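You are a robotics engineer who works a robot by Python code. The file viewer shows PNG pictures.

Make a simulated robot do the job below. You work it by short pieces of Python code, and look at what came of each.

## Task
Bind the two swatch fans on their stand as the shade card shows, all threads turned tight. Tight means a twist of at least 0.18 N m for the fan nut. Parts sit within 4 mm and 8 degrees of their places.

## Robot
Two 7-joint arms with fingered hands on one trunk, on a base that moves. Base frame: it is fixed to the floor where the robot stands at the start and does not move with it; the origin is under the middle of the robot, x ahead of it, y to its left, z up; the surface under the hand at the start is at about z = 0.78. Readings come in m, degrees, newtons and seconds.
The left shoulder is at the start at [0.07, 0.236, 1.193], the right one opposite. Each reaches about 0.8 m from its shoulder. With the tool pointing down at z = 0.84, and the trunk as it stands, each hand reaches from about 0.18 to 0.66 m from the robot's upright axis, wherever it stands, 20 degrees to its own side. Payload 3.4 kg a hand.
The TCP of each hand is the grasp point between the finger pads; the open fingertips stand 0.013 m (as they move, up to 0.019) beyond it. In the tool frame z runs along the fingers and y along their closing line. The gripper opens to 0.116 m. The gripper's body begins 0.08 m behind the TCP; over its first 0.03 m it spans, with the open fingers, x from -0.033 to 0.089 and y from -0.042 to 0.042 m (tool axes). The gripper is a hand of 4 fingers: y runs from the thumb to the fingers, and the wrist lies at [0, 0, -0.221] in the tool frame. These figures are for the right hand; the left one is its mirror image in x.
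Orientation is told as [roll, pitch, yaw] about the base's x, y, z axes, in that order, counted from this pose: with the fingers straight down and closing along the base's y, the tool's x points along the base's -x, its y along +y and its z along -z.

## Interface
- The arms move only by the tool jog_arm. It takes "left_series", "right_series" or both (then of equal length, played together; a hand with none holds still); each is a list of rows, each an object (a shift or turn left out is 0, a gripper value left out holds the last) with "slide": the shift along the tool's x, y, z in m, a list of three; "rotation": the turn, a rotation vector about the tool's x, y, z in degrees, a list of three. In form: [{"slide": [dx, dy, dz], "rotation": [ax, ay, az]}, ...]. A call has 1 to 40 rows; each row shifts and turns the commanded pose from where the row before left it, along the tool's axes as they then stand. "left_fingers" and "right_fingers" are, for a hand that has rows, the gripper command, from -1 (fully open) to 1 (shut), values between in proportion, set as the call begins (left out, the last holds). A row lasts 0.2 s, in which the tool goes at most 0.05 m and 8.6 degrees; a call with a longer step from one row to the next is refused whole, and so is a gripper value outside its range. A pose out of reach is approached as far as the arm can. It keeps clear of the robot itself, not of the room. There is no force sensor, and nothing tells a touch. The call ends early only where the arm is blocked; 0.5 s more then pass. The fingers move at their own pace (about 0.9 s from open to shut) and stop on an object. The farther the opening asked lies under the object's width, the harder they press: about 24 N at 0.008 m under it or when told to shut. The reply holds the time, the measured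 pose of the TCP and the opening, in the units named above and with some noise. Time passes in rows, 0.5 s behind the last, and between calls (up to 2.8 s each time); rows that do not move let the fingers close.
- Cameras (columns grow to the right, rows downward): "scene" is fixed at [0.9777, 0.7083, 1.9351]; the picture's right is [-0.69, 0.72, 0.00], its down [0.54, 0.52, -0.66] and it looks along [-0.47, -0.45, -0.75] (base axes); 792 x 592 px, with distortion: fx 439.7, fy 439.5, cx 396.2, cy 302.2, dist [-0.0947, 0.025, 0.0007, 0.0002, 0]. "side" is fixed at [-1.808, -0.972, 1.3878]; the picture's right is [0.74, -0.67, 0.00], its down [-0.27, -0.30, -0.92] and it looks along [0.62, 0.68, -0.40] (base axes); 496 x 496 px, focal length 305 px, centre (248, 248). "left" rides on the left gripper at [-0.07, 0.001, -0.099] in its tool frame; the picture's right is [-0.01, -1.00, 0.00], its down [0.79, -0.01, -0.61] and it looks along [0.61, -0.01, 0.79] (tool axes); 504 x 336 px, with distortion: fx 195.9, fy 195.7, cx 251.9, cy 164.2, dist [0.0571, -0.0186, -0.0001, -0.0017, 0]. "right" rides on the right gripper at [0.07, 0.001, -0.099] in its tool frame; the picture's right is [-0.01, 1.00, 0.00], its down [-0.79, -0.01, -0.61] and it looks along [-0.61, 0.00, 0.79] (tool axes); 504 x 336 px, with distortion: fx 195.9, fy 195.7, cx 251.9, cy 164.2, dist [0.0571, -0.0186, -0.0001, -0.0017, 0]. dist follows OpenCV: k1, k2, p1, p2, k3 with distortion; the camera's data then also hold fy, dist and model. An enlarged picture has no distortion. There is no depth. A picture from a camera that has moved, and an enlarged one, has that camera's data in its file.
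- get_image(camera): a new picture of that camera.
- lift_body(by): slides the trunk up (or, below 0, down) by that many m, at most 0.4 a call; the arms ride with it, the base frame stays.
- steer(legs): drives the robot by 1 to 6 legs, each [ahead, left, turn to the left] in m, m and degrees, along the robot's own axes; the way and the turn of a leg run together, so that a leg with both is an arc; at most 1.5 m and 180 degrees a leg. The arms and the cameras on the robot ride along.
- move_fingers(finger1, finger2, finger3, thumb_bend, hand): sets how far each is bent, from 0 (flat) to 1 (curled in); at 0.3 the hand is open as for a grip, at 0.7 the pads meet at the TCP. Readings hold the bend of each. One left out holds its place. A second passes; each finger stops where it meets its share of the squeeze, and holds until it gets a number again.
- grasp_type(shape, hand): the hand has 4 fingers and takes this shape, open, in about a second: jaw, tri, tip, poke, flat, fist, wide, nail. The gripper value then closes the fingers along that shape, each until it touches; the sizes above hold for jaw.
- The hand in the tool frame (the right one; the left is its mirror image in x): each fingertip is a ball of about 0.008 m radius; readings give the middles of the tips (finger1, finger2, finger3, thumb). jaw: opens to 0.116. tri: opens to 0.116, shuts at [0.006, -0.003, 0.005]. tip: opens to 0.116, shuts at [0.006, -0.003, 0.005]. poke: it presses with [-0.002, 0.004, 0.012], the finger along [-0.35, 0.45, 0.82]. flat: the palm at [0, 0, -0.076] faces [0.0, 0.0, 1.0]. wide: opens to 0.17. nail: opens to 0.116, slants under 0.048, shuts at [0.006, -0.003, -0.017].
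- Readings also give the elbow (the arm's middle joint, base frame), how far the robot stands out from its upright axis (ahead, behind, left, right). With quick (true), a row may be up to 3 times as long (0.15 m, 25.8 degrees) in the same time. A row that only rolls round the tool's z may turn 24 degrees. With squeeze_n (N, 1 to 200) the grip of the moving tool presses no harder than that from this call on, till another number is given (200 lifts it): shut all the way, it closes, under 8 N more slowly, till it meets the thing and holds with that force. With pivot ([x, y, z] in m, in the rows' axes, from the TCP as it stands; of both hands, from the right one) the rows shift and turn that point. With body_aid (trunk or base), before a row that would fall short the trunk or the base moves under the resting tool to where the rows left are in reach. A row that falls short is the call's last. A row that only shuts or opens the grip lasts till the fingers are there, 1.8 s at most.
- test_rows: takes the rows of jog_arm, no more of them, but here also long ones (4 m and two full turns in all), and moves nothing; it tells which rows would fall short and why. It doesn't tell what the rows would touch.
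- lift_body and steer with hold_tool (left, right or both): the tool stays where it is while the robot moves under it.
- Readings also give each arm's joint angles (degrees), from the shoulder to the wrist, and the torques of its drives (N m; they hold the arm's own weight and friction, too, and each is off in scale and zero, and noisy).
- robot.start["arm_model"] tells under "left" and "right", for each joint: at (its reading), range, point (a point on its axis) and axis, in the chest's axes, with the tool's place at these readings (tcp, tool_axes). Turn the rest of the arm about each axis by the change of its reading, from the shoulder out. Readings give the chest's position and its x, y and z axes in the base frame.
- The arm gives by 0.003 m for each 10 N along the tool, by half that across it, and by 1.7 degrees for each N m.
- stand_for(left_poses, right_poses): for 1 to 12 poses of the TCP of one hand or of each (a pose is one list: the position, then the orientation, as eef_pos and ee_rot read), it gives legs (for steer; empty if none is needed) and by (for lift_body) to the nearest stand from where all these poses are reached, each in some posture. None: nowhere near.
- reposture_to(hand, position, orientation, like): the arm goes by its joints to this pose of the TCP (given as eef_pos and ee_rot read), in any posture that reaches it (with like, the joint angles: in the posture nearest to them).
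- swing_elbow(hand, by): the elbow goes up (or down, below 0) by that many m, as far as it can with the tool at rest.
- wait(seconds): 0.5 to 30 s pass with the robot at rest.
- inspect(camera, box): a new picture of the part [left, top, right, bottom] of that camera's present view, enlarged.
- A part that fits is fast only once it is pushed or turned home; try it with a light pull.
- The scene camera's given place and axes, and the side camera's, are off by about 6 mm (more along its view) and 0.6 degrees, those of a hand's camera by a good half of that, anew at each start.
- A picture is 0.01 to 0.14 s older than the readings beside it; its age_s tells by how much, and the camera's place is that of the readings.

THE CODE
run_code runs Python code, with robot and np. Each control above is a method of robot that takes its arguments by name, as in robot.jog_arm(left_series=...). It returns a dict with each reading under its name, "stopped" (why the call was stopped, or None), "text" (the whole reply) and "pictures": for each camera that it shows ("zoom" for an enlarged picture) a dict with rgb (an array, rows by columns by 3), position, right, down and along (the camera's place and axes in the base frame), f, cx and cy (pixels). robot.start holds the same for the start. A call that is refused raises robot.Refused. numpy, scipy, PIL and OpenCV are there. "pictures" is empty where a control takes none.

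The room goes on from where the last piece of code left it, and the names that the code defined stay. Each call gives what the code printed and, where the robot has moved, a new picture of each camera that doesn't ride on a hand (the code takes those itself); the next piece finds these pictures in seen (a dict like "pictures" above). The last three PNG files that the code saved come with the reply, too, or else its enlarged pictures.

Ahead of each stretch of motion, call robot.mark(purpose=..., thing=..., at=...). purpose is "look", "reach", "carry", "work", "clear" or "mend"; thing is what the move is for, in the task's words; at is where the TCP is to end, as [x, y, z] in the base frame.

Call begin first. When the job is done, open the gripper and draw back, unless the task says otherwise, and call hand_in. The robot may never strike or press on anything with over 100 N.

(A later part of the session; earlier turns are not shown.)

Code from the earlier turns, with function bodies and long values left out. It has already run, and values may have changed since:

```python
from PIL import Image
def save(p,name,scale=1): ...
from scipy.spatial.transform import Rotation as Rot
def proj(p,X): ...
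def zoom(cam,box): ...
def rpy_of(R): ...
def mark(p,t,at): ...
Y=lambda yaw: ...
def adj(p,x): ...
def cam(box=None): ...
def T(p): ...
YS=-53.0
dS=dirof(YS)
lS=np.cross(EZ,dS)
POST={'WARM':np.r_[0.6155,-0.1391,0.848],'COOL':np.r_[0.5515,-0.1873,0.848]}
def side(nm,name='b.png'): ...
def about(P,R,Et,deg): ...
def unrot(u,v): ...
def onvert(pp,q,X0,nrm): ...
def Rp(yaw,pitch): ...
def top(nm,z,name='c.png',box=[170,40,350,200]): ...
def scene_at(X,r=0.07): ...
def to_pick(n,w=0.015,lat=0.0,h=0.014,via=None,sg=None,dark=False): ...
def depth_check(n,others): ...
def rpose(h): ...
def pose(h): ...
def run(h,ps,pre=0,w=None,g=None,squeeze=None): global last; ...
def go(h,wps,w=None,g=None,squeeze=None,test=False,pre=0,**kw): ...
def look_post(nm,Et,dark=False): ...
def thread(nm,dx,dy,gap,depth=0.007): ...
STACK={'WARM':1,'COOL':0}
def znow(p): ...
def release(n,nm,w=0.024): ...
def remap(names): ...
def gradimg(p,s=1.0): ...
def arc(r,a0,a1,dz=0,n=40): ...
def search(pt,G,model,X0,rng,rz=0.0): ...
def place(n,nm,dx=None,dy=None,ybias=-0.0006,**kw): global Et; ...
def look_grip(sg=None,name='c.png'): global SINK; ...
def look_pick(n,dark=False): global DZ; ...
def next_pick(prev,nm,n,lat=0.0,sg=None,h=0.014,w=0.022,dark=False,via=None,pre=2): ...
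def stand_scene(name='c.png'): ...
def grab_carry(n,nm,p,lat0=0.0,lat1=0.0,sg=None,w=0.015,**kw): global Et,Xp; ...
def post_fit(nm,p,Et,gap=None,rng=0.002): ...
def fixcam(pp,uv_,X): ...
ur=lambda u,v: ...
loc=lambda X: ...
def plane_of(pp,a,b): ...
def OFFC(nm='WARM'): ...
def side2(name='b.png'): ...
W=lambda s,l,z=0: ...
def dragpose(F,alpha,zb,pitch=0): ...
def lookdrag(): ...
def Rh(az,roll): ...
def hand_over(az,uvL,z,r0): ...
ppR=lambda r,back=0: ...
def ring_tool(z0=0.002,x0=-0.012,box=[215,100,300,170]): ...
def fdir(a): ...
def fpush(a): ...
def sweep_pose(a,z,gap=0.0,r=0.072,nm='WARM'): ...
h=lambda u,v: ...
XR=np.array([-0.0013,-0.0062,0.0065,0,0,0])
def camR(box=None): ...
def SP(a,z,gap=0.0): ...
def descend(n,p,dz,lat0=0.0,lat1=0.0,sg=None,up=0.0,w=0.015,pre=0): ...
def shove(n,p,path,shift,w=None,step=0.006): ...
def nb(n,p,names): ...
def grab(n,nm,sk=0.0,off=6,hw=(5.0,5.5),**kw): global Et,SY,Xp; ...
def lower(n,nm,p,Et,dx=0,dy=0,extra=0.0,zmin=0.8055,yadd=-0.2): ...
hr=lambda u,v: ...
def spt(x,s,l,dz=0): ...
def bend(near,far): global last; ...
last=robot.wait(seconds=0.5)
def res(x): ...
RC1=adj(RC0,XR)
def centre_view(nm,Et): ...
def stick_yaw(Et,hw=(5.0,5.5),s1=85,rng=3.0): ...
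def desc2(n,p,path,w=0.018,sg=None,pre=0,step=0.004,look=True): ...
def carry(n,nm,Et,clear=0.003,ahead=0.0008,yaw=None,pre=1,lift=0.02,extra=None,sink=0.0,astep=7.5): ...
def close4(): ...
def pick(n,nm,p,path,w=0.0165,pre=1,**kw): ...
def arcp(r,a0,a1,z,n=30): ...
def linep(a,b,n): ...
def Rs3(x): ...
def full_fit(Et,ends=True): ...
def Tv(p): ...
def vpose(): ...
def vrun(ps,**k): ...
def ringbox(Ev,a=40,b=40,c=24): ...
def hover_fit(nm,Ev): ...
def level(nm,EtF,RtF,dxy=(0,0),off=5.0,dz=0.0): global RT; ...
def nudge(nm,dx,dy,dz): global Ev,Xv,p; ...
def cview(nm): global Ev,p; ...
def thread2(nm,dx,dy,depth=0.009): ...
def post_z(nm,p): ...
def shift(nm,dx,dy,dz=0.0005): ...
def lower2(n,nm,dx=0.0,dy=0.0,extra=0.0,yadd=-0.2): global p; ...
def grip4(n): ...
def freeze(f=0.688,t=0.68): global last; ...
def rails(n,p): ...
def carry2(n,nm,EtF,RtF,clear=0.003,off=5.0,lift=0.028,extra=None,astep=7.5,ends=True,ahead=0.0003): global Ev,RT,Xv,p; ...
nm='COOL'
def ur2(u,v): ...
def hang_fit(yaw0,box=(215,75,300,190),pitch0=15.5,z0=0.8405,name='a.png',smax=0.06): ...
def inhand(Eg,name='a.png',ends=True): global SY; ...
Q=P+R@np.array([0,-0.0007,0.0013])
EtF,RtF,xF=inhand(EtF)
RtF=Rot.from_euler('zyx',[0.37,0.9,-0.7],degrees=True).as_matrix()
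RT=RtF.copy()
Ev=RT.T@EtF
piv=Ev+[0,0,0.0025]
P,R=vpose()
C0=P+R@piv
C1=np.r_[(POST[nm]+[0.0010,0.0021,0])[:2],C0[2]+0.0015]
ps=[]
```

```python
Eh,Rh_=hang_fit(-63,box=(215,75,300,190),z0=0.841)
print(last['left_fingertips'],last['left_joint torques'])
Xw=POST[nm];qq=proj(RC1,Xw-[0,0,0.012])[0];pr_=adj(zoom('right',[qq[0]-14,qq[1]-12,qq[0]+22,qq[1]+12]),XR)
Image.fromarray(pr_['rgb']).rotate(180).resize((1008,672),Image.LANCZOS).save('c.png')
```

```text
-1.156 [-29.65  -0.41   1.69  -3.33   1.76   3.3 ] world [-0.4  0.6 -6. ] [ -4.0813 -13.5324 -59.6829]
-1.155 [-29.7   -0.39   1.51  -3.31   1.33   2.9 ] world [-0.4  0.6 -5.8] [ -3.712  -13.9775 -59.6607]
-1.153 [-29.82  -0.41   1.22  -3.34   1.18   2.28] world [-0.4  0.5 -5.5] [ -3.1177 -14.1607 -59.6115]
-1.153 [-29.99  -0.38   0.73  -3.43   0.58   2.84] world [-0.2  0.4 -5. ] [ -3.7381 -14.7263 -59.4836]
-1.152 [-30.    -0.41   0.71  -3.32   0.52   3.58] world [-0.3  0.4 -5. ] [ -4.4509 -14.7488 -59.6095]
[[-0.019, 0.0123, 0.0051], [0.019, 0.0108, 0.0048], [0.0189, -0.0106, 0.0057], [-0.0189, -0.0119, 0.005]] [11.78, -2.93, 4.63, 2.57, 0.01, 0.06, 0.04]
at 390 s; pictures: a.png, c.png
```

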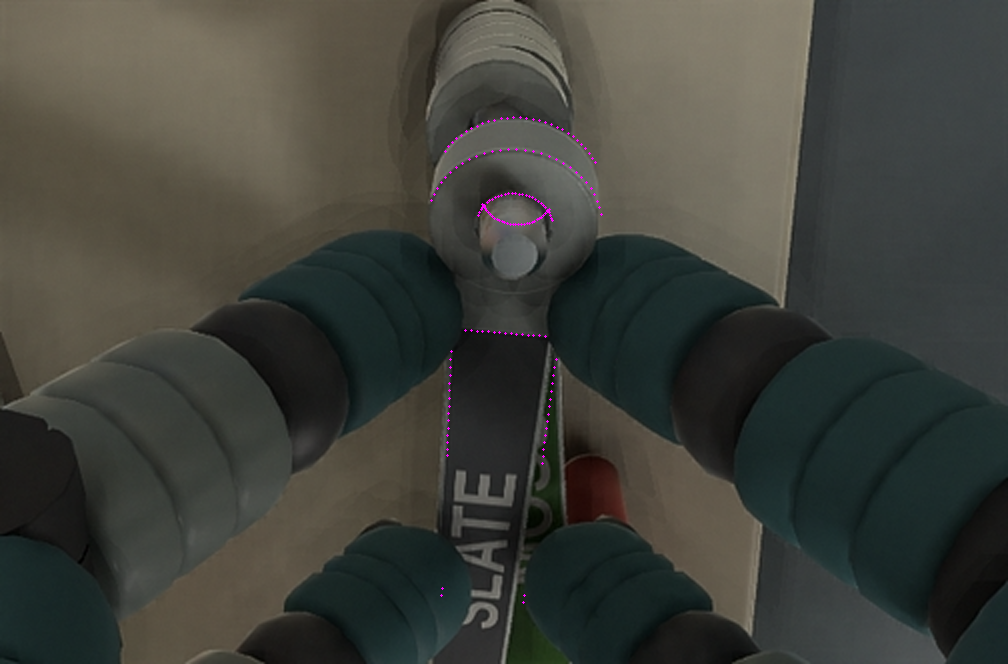

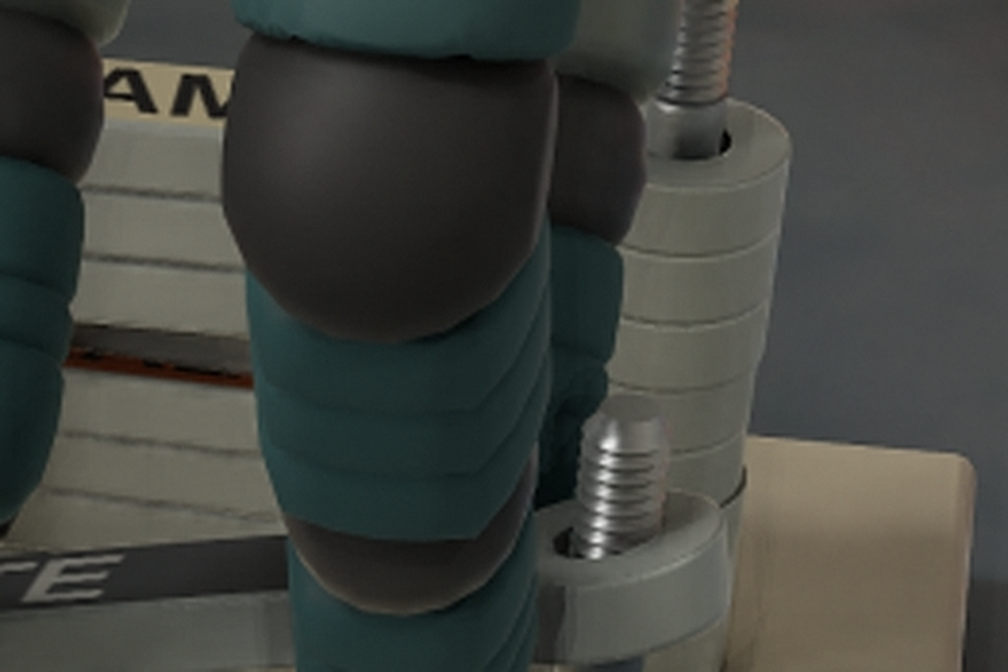

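```python
mark('mend','SLATE swatch stick',pose('left')[0]+[0,0,0.003])
last=robot.move_fingers(finger2=0.63,finger3=0.63,hand='left');print(last['left_fingertips'])
P,R=pose('left');Q=P+R@np.array([-0.0004,0,0])+[0,0,0.003]
run('left',[(P+(Q-P)*0.5,R),(Q,R)],squeeze=40)
Eh,Rh_=hang_fit(-60,box=(215,75,300,190),z0=0.8445,pitch0=14);side(nm)
print(last['left_fingertips'],last['left_joint torques'])
```

```text
[[-0.019, 0.0123, 0.0051], [0.0193, 0.0182, 0.005], [0.0194, -0.0166, 0.0039], [-0.0189, -0.0119, 0.005]]
t 392.4 left [0.5345, -0.1612, 0.8479] [-0.7, -0.6, -57.9] w 0.0087 q [61.1, -1.3, -79.4, 77.1, -120.7, 92.3, -45.6] stop None
   reading-cmd mm [-2.2 -0.5  1. ] rows 2
-1.136 [-29.25   0.3    4.86  -0.37   0.77   4.31] world [-1.1  1.7 -4.7] [ -4.3773 -13.201  -59.6845]
-1.136 [-29.2    0.27   5.05  -0.25   1.24   4.16] world [-1.1  1.7 -4.9] [ -4.1974 -12.7468 -59.8389]
-1.135 [-29.13   0.25   5.3   -0.21   1.7    3.86] world [-1.2  1.8 -5.1] [ -3.8791 -12.2942 -59.9001]
-1.135 [-29.13   0.31   5.15  -0.45   0.86   4.2 ] world [-1.1  1.8 -5. ] [ -4.2898 -13.1137 -59.6069]
-1.133 [-29.54   0.36   4.07  -0.42   0.09   3.99] world [-0.9  1.5 -3.9] [ -4.0939 -13.877  -59.574 ]
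[[-0.019, 0.0123, 0.0051], [0.0193, 0.0182, 0.005], [0.0194, -0.0182, 0.0045], [-0.0189, -0.0119, 0.005]] [11.63, -3.45, 4.67, 2.24, 0.04, -0.02, 0.04]
at 396 s; pictures: scene, side, a.png, b.png
```

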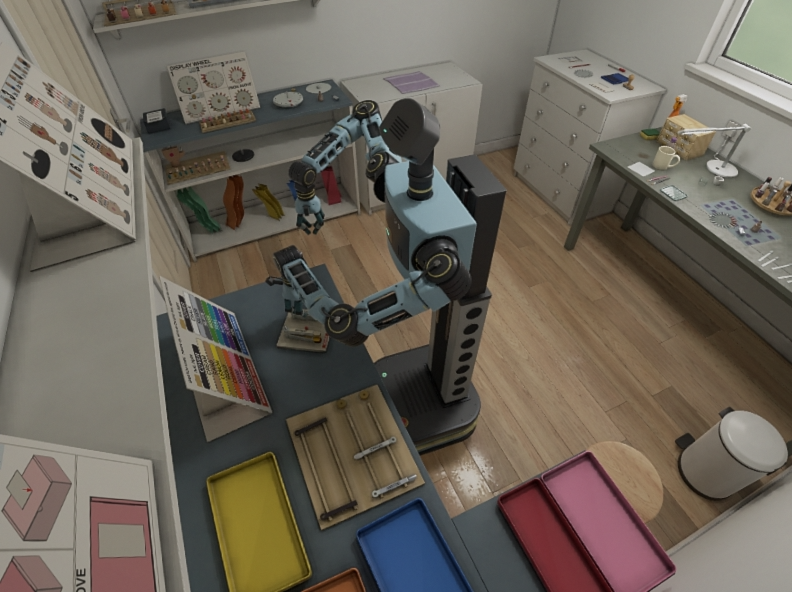

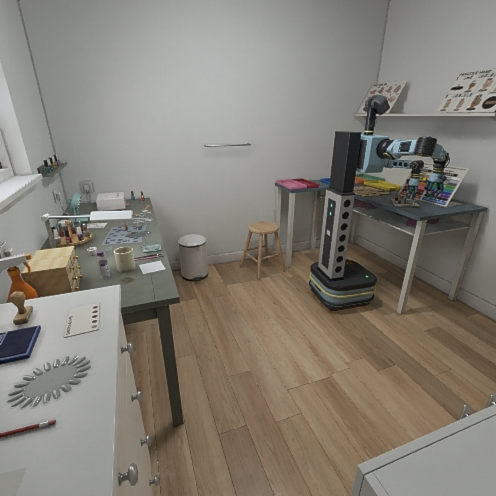

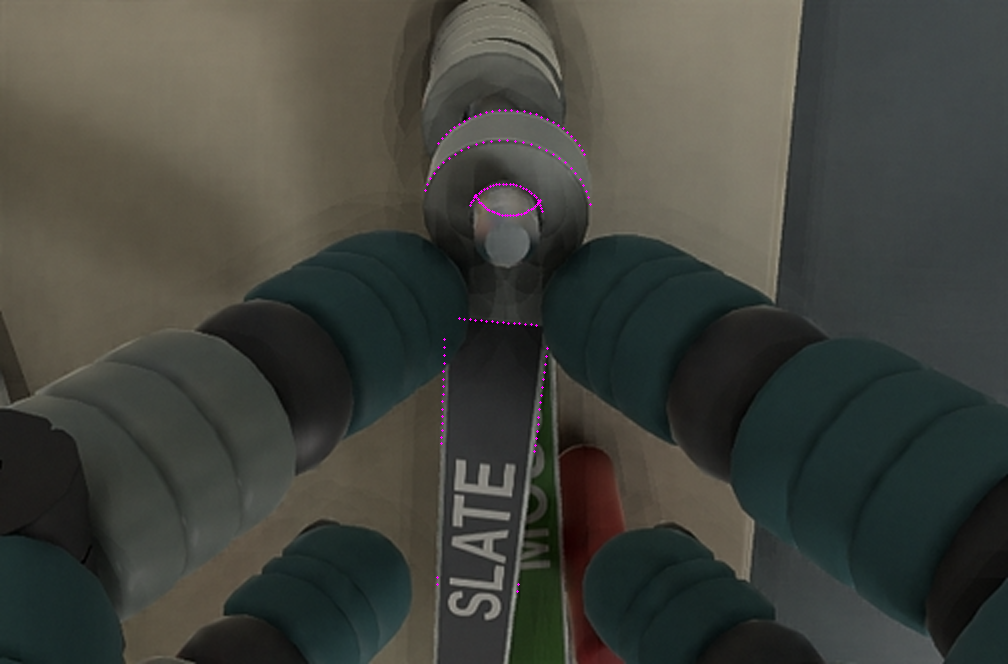

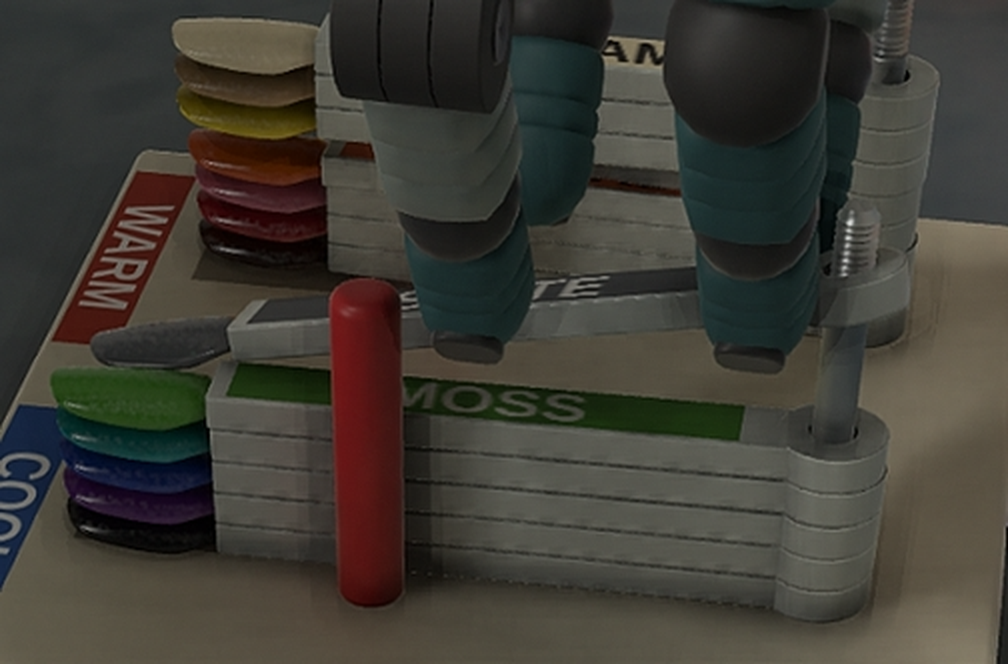

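```python
Pr,Rr=rpose('left');P,R=pose('left')
Ew=Pr+Rr@Eh;Rw=Rr@Rh_;M=Ew+Rw@np.array([0.049,0,0.0025]);print('mid-plane at s=49',M,rpy_of(Rw))
Rg=Y(-59.7);G=M-Rg@np.array([0.019,0,0.005]);G[2]=0.8327;G+=np.array([0.0010,0.0008,-0.0005]);print(G,P)
mark('mend','SLATE swatch stick',G)
last=robot.move_fingers(finger1=0.62,thumb_bend=0.62,hand='left')
go('left',[(G,Rg)],step=0.006,acc=0.004,end=0.002)
Eh,Rh_=hang_fit(-60,box=(215,75,300,190),z0=0.8425,pitch0=13.5);side(nm)
print('s=49 in tool',(Eh+Rh_@np.array([0.049,0,0.0025]))*1000,last['left_fingertips'],last['left_joint torques'])
```

```text
mid-plane at s=49 [ 0.5263 -0.1453  0.8297] [ -4.3773 -13.201  -59.6845]
[ 0.5369 -0.1609  0.8322] [ 0.5367 -0.1607  0.8469]
t 399.1 left [0.5355, -0.1607, 0.8334] [-0.2, 0.3, -59.7] w 0.024 q [60.6, -2.3, -80.8, 74.3, -120.8, 91.1, -48.2] stop None
   reading-cmd mm [-1.4  0.2  1.2] rows 4
-1.19 [-28.4    0.82  -7.86  -0.72   1.9    6.34] world [-0.8  2.8 -6.9] [ -6.4448 -11.5353 -59.4811]
-1.19 [-28.32   0.71  -8.42  -0.35  -0.11   5.98] world [-0.9  2.8 -6.4] [ -6.0675 -13.5743 -59.6311]
-1.189 [-28.7    0.78  -8.72  -0.47   0.71   4.31] world [-0.6  2.5 -6.1] [ -4.4012 -12.7595 -59.5689]
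-1.188 [-28.85   0.93  -8.81  -0.99   1.24   5.86] world [-0.4  2.4 -6. ] [ -6.0426 -12.1669 -59.1202]
-1.186 [-28.95   0.93  -9.23  -0.81   0.31   6.2 ] world [-0.4  2.3 -5.6] [ -6.3843 -13.0997 -59.2067]
s=49 in tool [19.0521  0.398   4.6215] [[-0.0187, 0.0194, 0.0043], [0.0193, 0.0182, 0.005], [0.0194, -0.0182, 0.0045], [-0.0192, -0.0189, 0.0053]] [11.37, -3.7, 4.49, 2.12, -0.03, -0.05, -0.01]
at 399 s; pictures: scene, side, a.png, b.png
```

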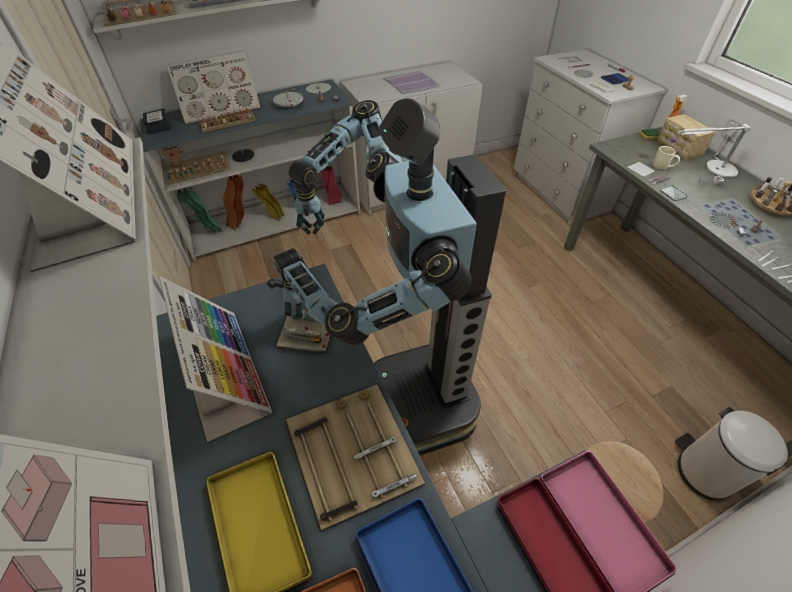

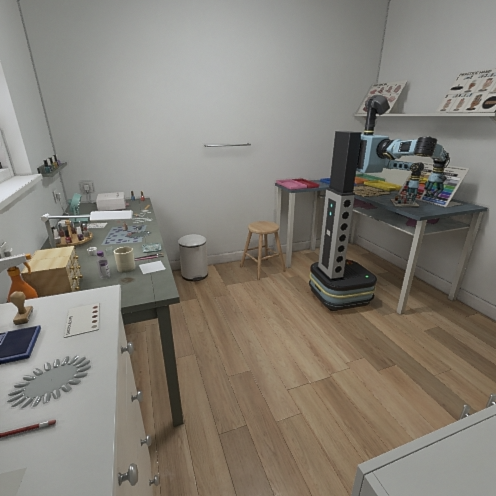

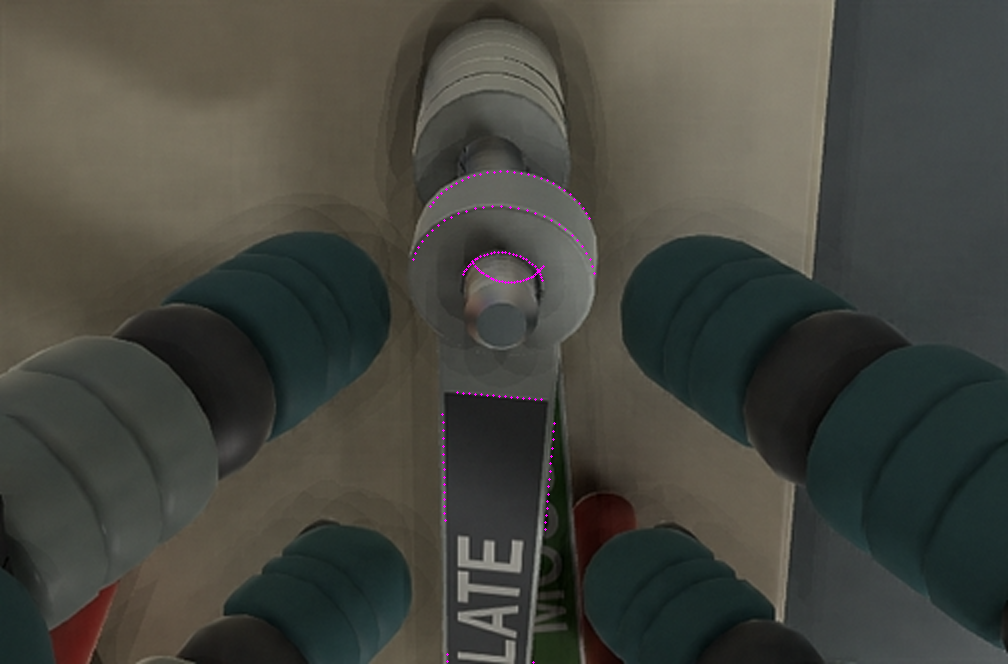

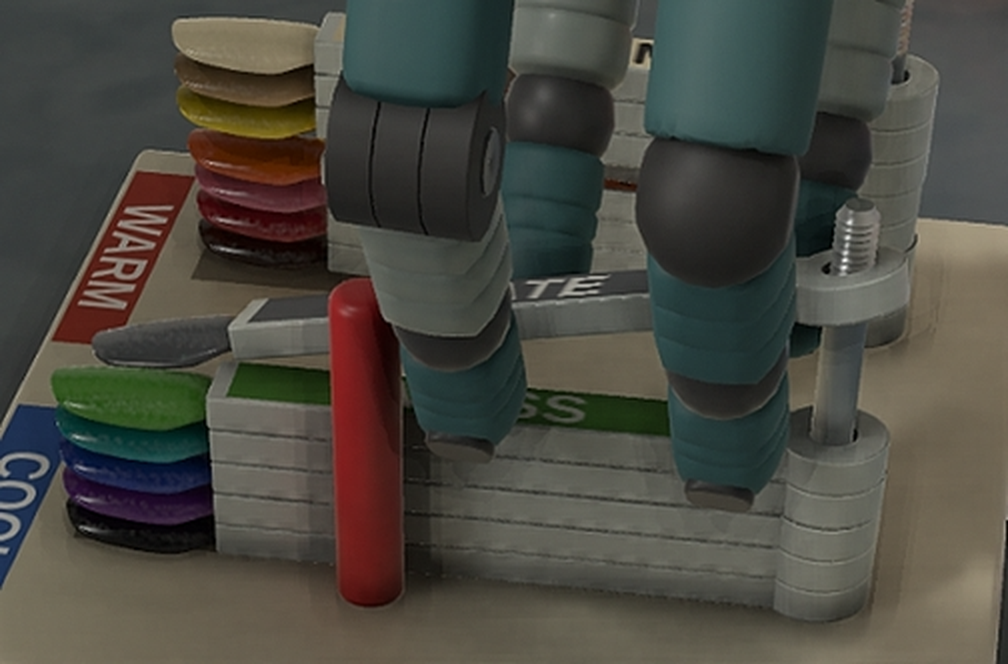

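```python
P,R=pose('left');run('left',[(P-[0,0,0.0015],R)])
last=robot.move_fingers(finger2=0.685,finger3=0.685,hand='left');print(last['left_fingertips'],last['left_bend'])
Eh,Rh_=hang_fit(-60,box=(215,75,300,190),z0=0.8425,pitch0=13);side(nm)
print('s=49 in tool',(Eh+Rh_@np.array([0.049,0,0.0025]))*1000,last['left_joint torques'],rpose('left')[0]-pose('left')[0])
```

```text
t 399.7 left [0.5345, -0.1617, 0.8315] [-0.2, 0.2, -59.7] w 0.024 q [60.5, -2.3, -81.0, 74.1, -120.9, 90.9, -48.3] stop None
   reading-cmd mm [-2.4 -0.8  0.8] rows 1
[[-0.0187, 0.0194, 0.0043], [0.0186, 0.0121, 0.0045], [0.0197, -0.0119, 0.0049], [-0.0192, -0.0189, 0.0053]] [0.62, 0.67, 0.67, 0.62]
-1.232 [-29.54   0.9  -12.6   -0.69  -1.49   4.89] world [-1.1  0.7 -3.9] [ -5.097  -14.4227 -59.1559]
-1.224 [-29.11   0.79 -11.48  -0.65   0.07   5.36] world [-1.4  1.  -5.1] [ -5.5034 -12.8649 -59.3448]
-1.224 [-29.23   0.77 -11.73  -0.58  -0.06   5.07] world [-1.4  0.9 -4.8] [ -5.2092 -13.01   -59.3987]
-1.223 [-29.44   0.74 -12.31  -0.47  -1.29   4.6 ] world [-1.3  0.7 -4.2] [ -4.742  -14.2482 -59.4125]
-1.223 [-29.24   0.79 -11.81  -0.6   -0.17   4.9 ] world [-1.4  0.9 -4.7] [ -5.0469 -13.1196 -59.3729]
s=49 in tool [17.2427  0.2807  2.1783] [11.4, -3.5, 4.35, 2.14, 0.03, 0.02, 0.02] [-0.0024 -0.0009  0.0009]
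at 404 s; pictures: scene, side, a.png, b.png
```

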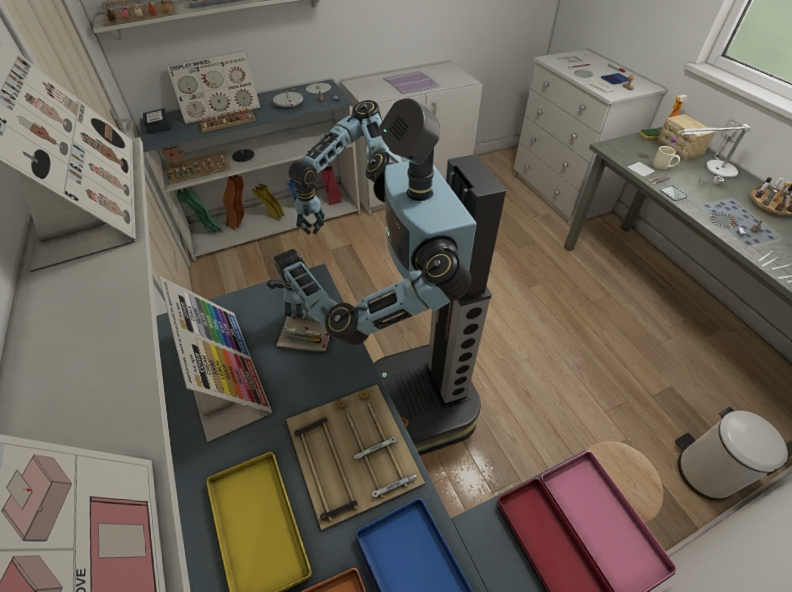

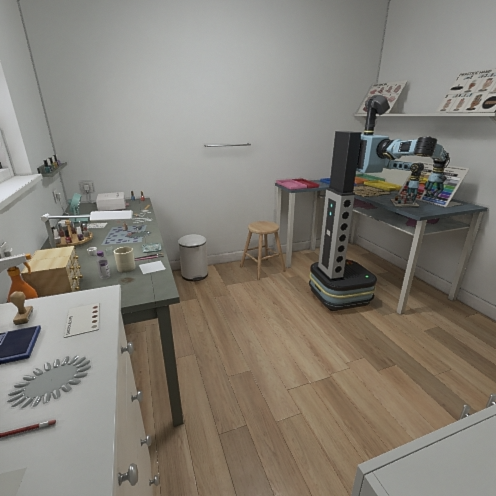

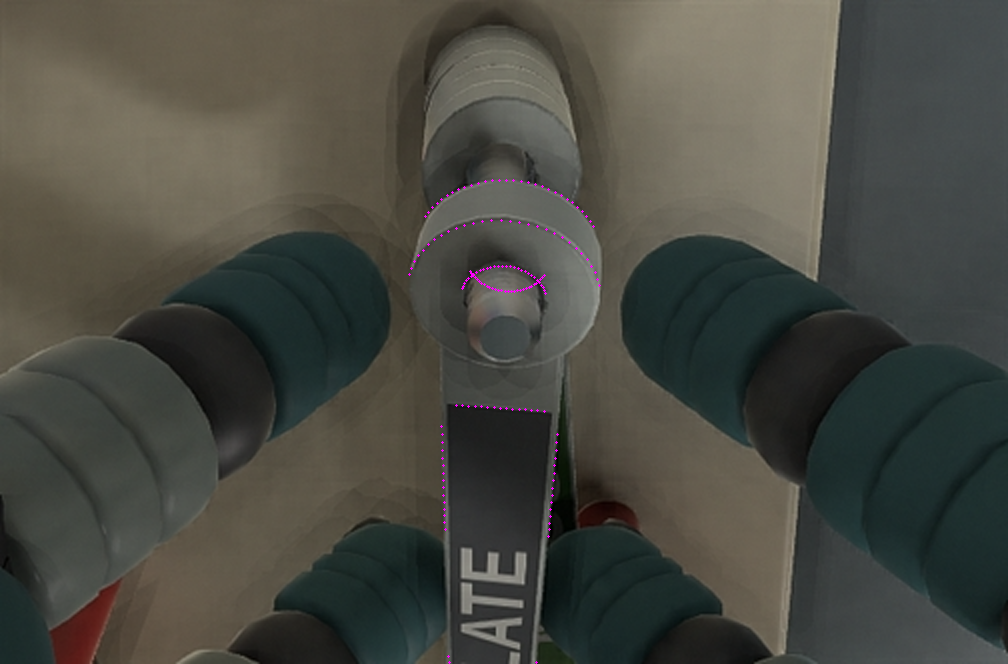

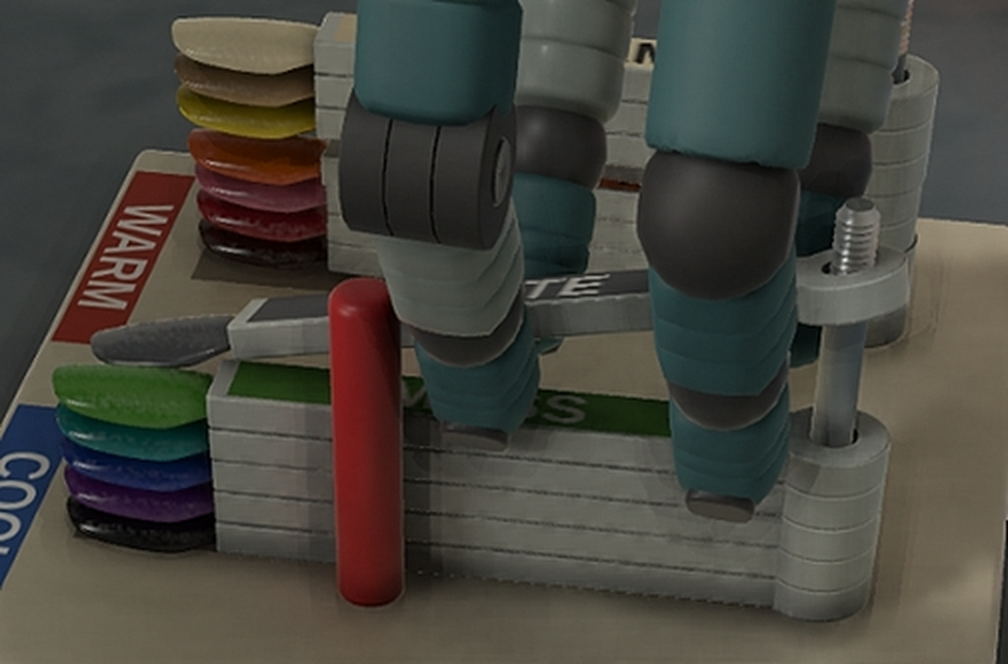

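```python
P,R=pose('left');Ep=np.array([-0.0298,0.0006,0]);ps=[]
for t,dy in[(0.2,0),(0.45,0),(0.7,0.6),(0.9,1.6),(1,2.5)]:
    dx=0.0012*(1-(1-t)**2)
    Q,Rq=about(P,R,Ep,dy);ps.append((Q+Rq@np.array([dx,0,0])+[0,0,0.0112*t],Rq))
mark('mend','SLATE swatch stick',ps[-1][0]);run('left',ps)
RT=np.eye(3);Ev=np.array([-0.031,0.0003,0.0]);d=cview(nm)
pl=cam([215,75,300,190]);save(pl,'c.png')
```

```text
t 406.5 left [0.5339, -0.1609, 0.8434] [0.0, 0.4, -57.6] w 0.024 q [61.2, -2.2, -80.1, 75.5, -120.3, 92.5, -45.5] stop None
   reading-cmd mm [-1.3 -0.3  1.5] rows 5
ring moved [0.98 0.46] post-ring [ 0.48 -0.46 -6.01] 0.21 0.34 [[-0.0187, 0.0194, 0.0043], [0.0186, 0.0121, 0.0045], [0.0197, -0.0119, 0.0049], [-0.0192, -0.0189, 0.0053]]
at 406 s; pictures: scene, side, a.png, b.png, c.png
```

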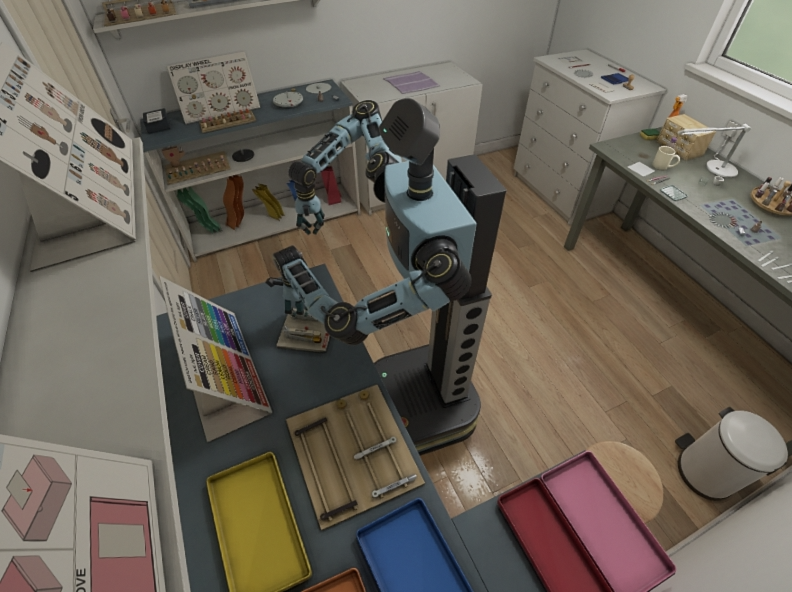

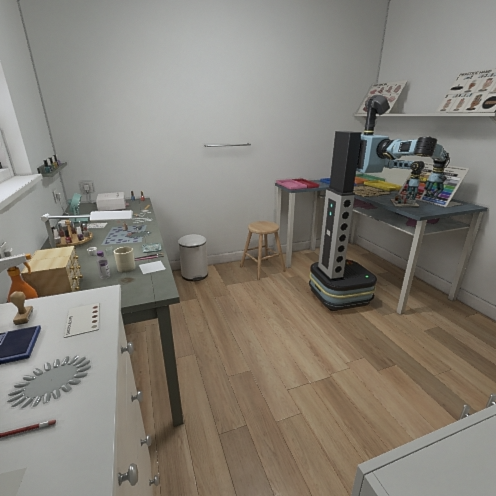

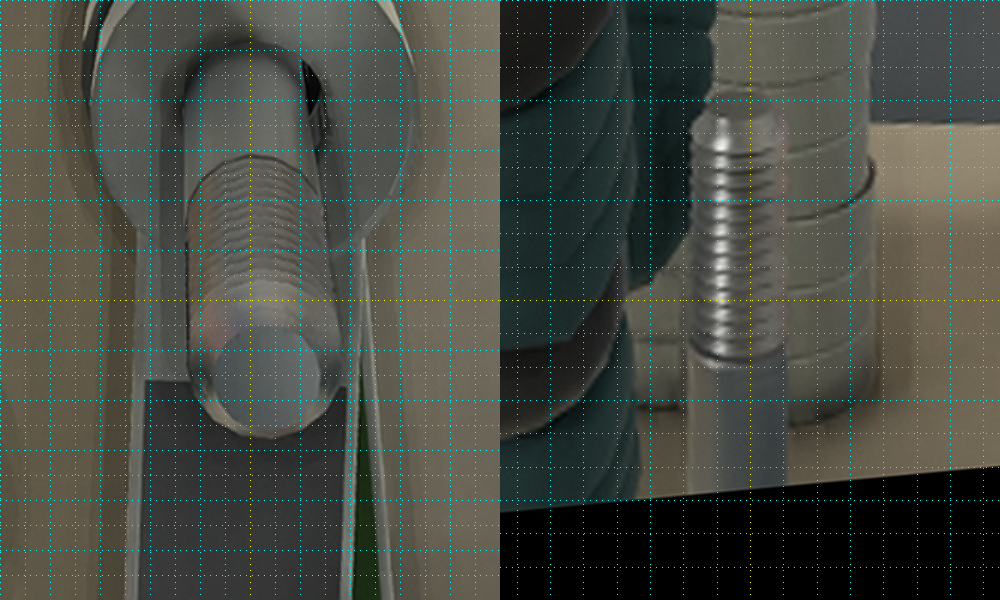

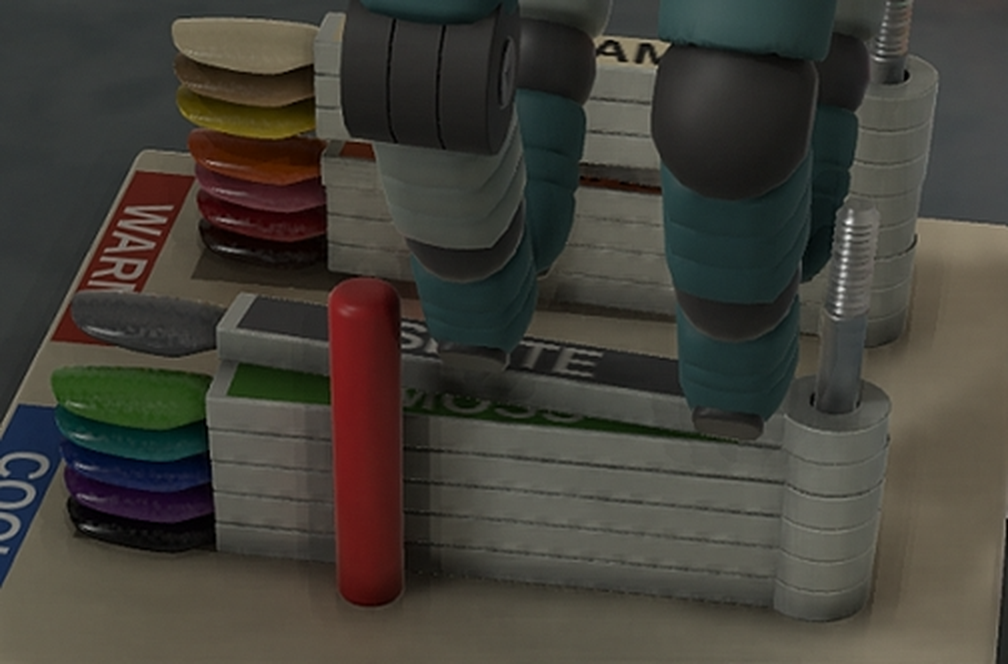

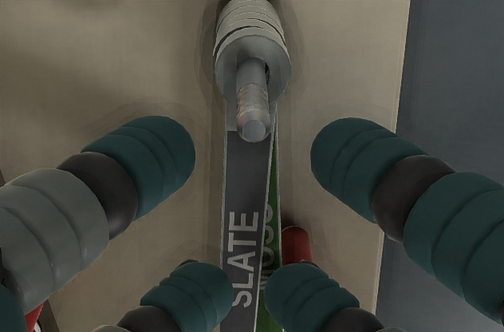

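```python
r=robot.get_image(camera='left');print(r['text'][:1500])
```

```text
taken
at 406 s; pictures: none, as the robot has not moved
```

```python
Rg=Y(YS);G=POST[nm]+[0.0010,0.0021,0]+0.028*dS+0.0004*lS;G[2]=0.8235
P,R=pose('left');G1=G-0.002*lS;G1[2]=0.834
mark('work','SLATE swatch stick',G)
go('left',[(G1,Y(YS-1.5)),(G-0.002*lS,Y(YS-1.5))],w=0.026,pre=1,step=0.006,acc=0.004,end=0.003,rnd=0.001,squeeze=12)
pl=cam([205,75,310,190]);save(pl,'c.png',1.5)
P,R=pose('left');run('left',[(P+(G-P)*0.5,Y(YS-0.7)),(G,Rg),(G,Rg)],w=0.0115)
pl=cam([205,75,310,190]);save(pl,'a.png',1.5);side(nm);print(last['left_fingertips'])
```

```text
t 408.1 left [0.5366, -0.1622, 0.8248] [-0.1, 0.3, -54.6] w 0.0255 q [59.8, -2.9, -81.1, 72.8, -121.7, 90.2, -43.6] stop None
   reading-cmd mm [-0.2 -0.   1.3] rows 5
t 409.2 left [0.5334, -0.1642, 0.8258] [0.2, 0.2, -53.3] w 0.0114 q [59.9, -3.3, -81.0, 72.6, -121.8, 90.5, -42.2] stop None
   reading-cmd mm [-1.8 -0.8  2.3] rows 3
[[-0.0189, 0.0087, 0.0024], [0.0185, 0.008, 0.0032], [0.0195, -0.0088, 0.0035], [-0.0182, -0.0109, 0.0032]]
at 410 s; pictures: scene, side, c.png, a.png, b.png
```

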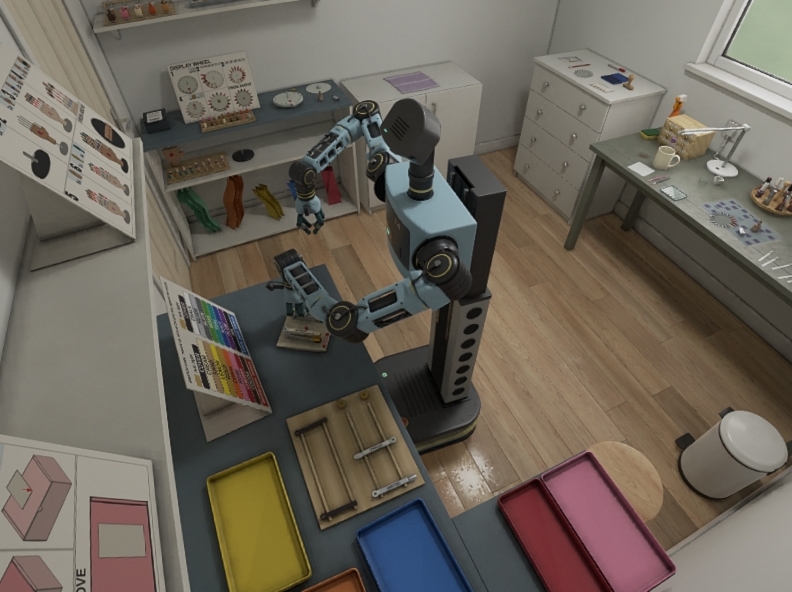

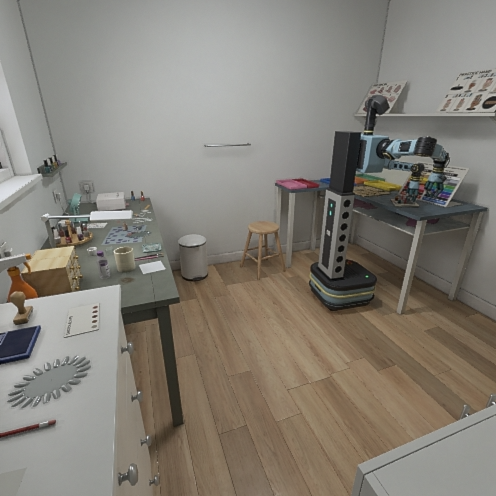

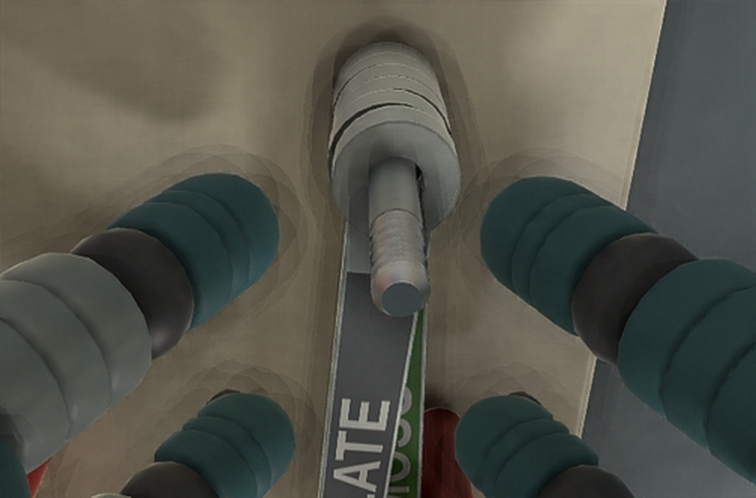

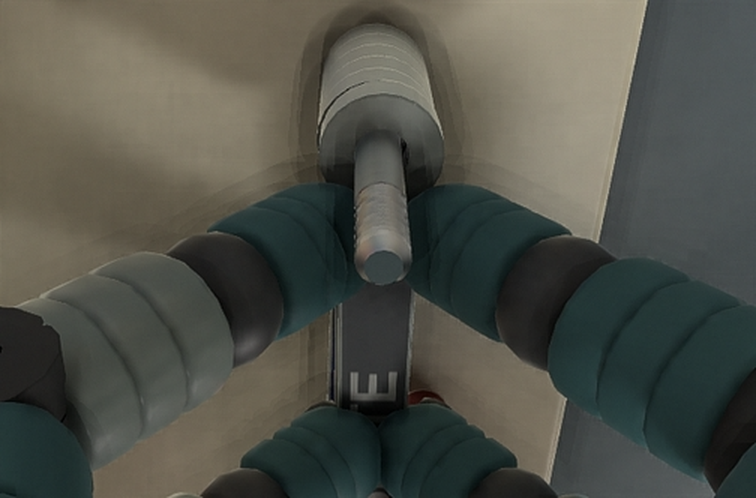

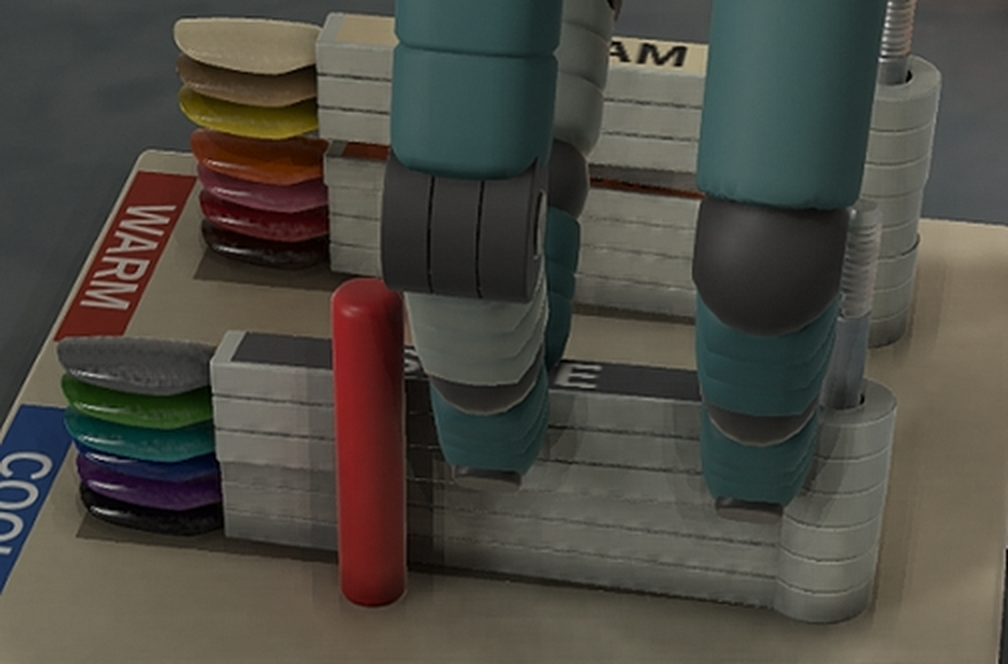

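```python
pl=cam([215,95,300,180]);save(pl,'a.png',2)
ps=scene_at(np.r_[0.535,-0.165,0.825],0.035);save(ps,'c.png',1.3)
Xw=POST[nm]+0.03*dS-[0,0,0.028];qq=proj(RC1,Xw)[0];pr_=adj(zoom('right',[qq[0]-24,qq[1]-16,qq[0]+24,qq[1]+16]),XR)
Image.fromarray(pr_['rgb']).rotate(180).resize((1008,672),Image.LANCZOS).save('b.png')
print(last['text'])
```

```text
t: 409.2
left_eef_pos: [0.5334, -0.1642, 0.8258]
left_ee_rot: [0.2, 0.2, -53.3]
left_gripper_width: 0.0114
left_shape: jaw
left_bend: [0.7, 0.7, 0.7, 0.66]
left_fingertips: [[-0.0189, 0.0087, 0.0024], [0.0185, 0.008, 0.0032], [0.0195, -0.0088, 0.0035], [-0.0182, -0.0109, 0.0032]]
left_joint angles: [59.9, -3.3, -81.0, 72.6, -121.8, 90.5, -42.2]
left_joint torques: [9.18, -3.12, 2.82, 1.37, 0.02, -0.27, -0.02]
left_elbow: [0.5686, 0.1398, 1.0656]
right_eef_pos: [0.3077, -0.3615, 0.9328]
right_ee_rot: [-0.3, 0.0, 46.8]
right_gripper_width: 0.0054
right_shape: jaw
right_bend: [0.68, 0.68, 0.68, 0.68]
right_fingertips: [[0.0191, 0.011, 0.0048], [-0.0187, 0.0113, 0.0053], [-0.0186, -0.0101, 0.0046], [0.0192, -0.0113, 0.0044]]
right_joint angles: [48.2, 105.0, -60.7, 135.1, 88.8, -74.6, -131.6]
right_joint torques: [4.64, 4.82, 4.61, -0.29, -0.04, -0.13, -0.06]
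right_elbow: [0.0104, -0.3568, 1.236]
left joints allow a turn about the tool's z of: [130.0, -190.0]
trunk travel left (down, up): [-0.7, 0.24]
robot x, y, heading: [0.2059, 0.1134, -27.6]
stands out: [0.509, 0.263, 0.29, 0.576]
chest position: [0.2074, 0.1112, 1.1936]
chest axes: [[0.8858, -0.464, -0.0011], [0.464, 0.8858, 0.0013], [0.0004, -0.0016, 1.0]]
at 410 s; pictures: a.png, c.png, b.png
```

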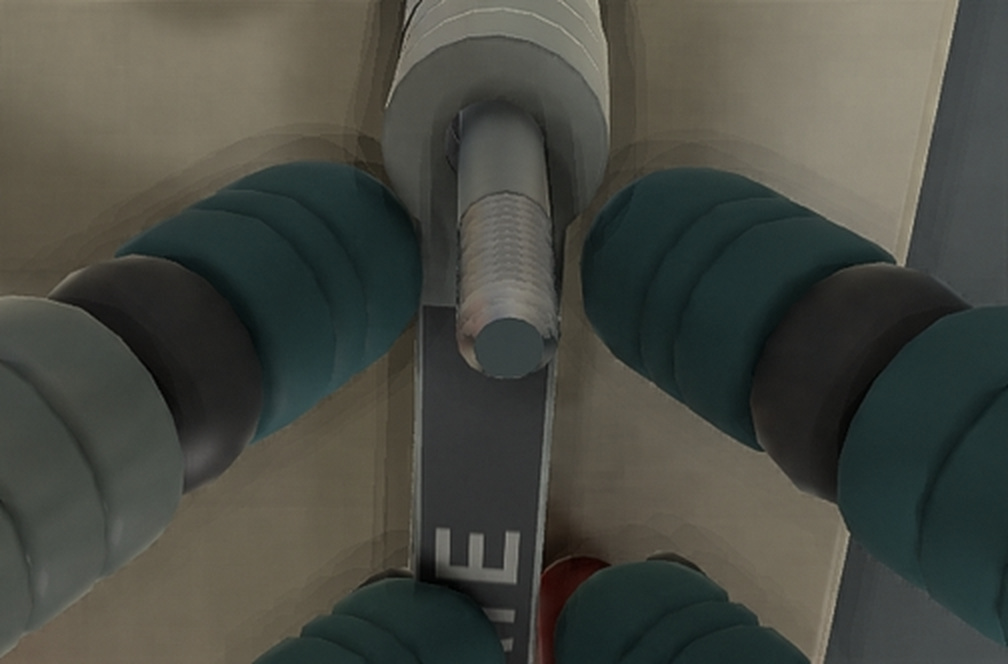

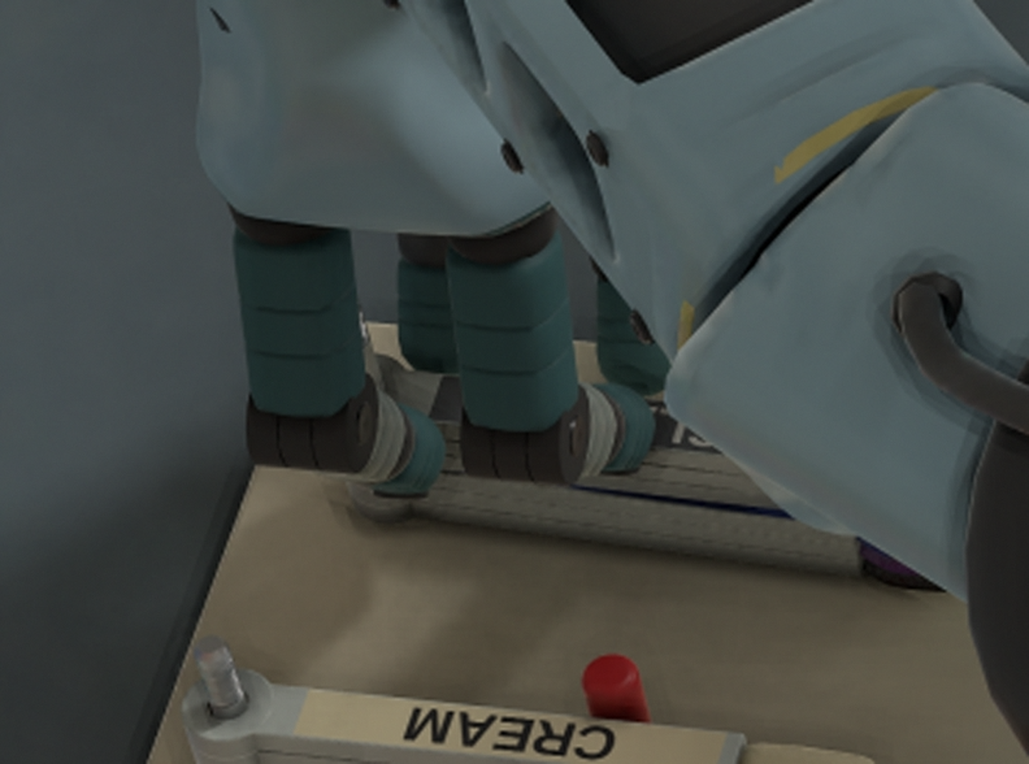

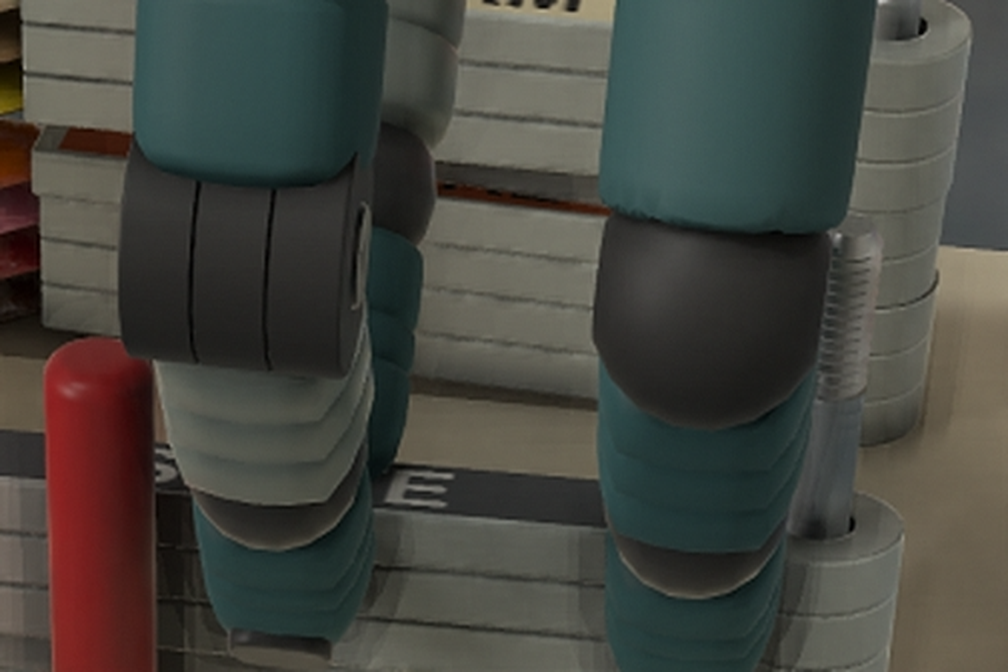

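```python
RT=np.eye(3)
p=next_pick('SLATE','COOL','SILVER',lat=0.0,w=0.024,pre=2)
print(STACK)
```

```text
t 415.5 left [0.7496, 0.4248, 0.8193] [0.1, 0.2, -22.2] w 0.0245 q [35.1, 96.5, -67.3, 98.2, -89.1, 57.8, -81.8] stop None
   reading-cmd mm [ 2.6 -1.8  1.3] rows 19
eye in tool [-21.819    0.3893  19.252 ] ri,ro 3.52 7.84 0.05 DZ mm 0.6 by reading 1.0 yaw -22.28 off -0.09 0.62
{'WARM': 8, 'COOL': 6}
at 415 s; pictures: scene, side, b.png, c.png, a.png
```

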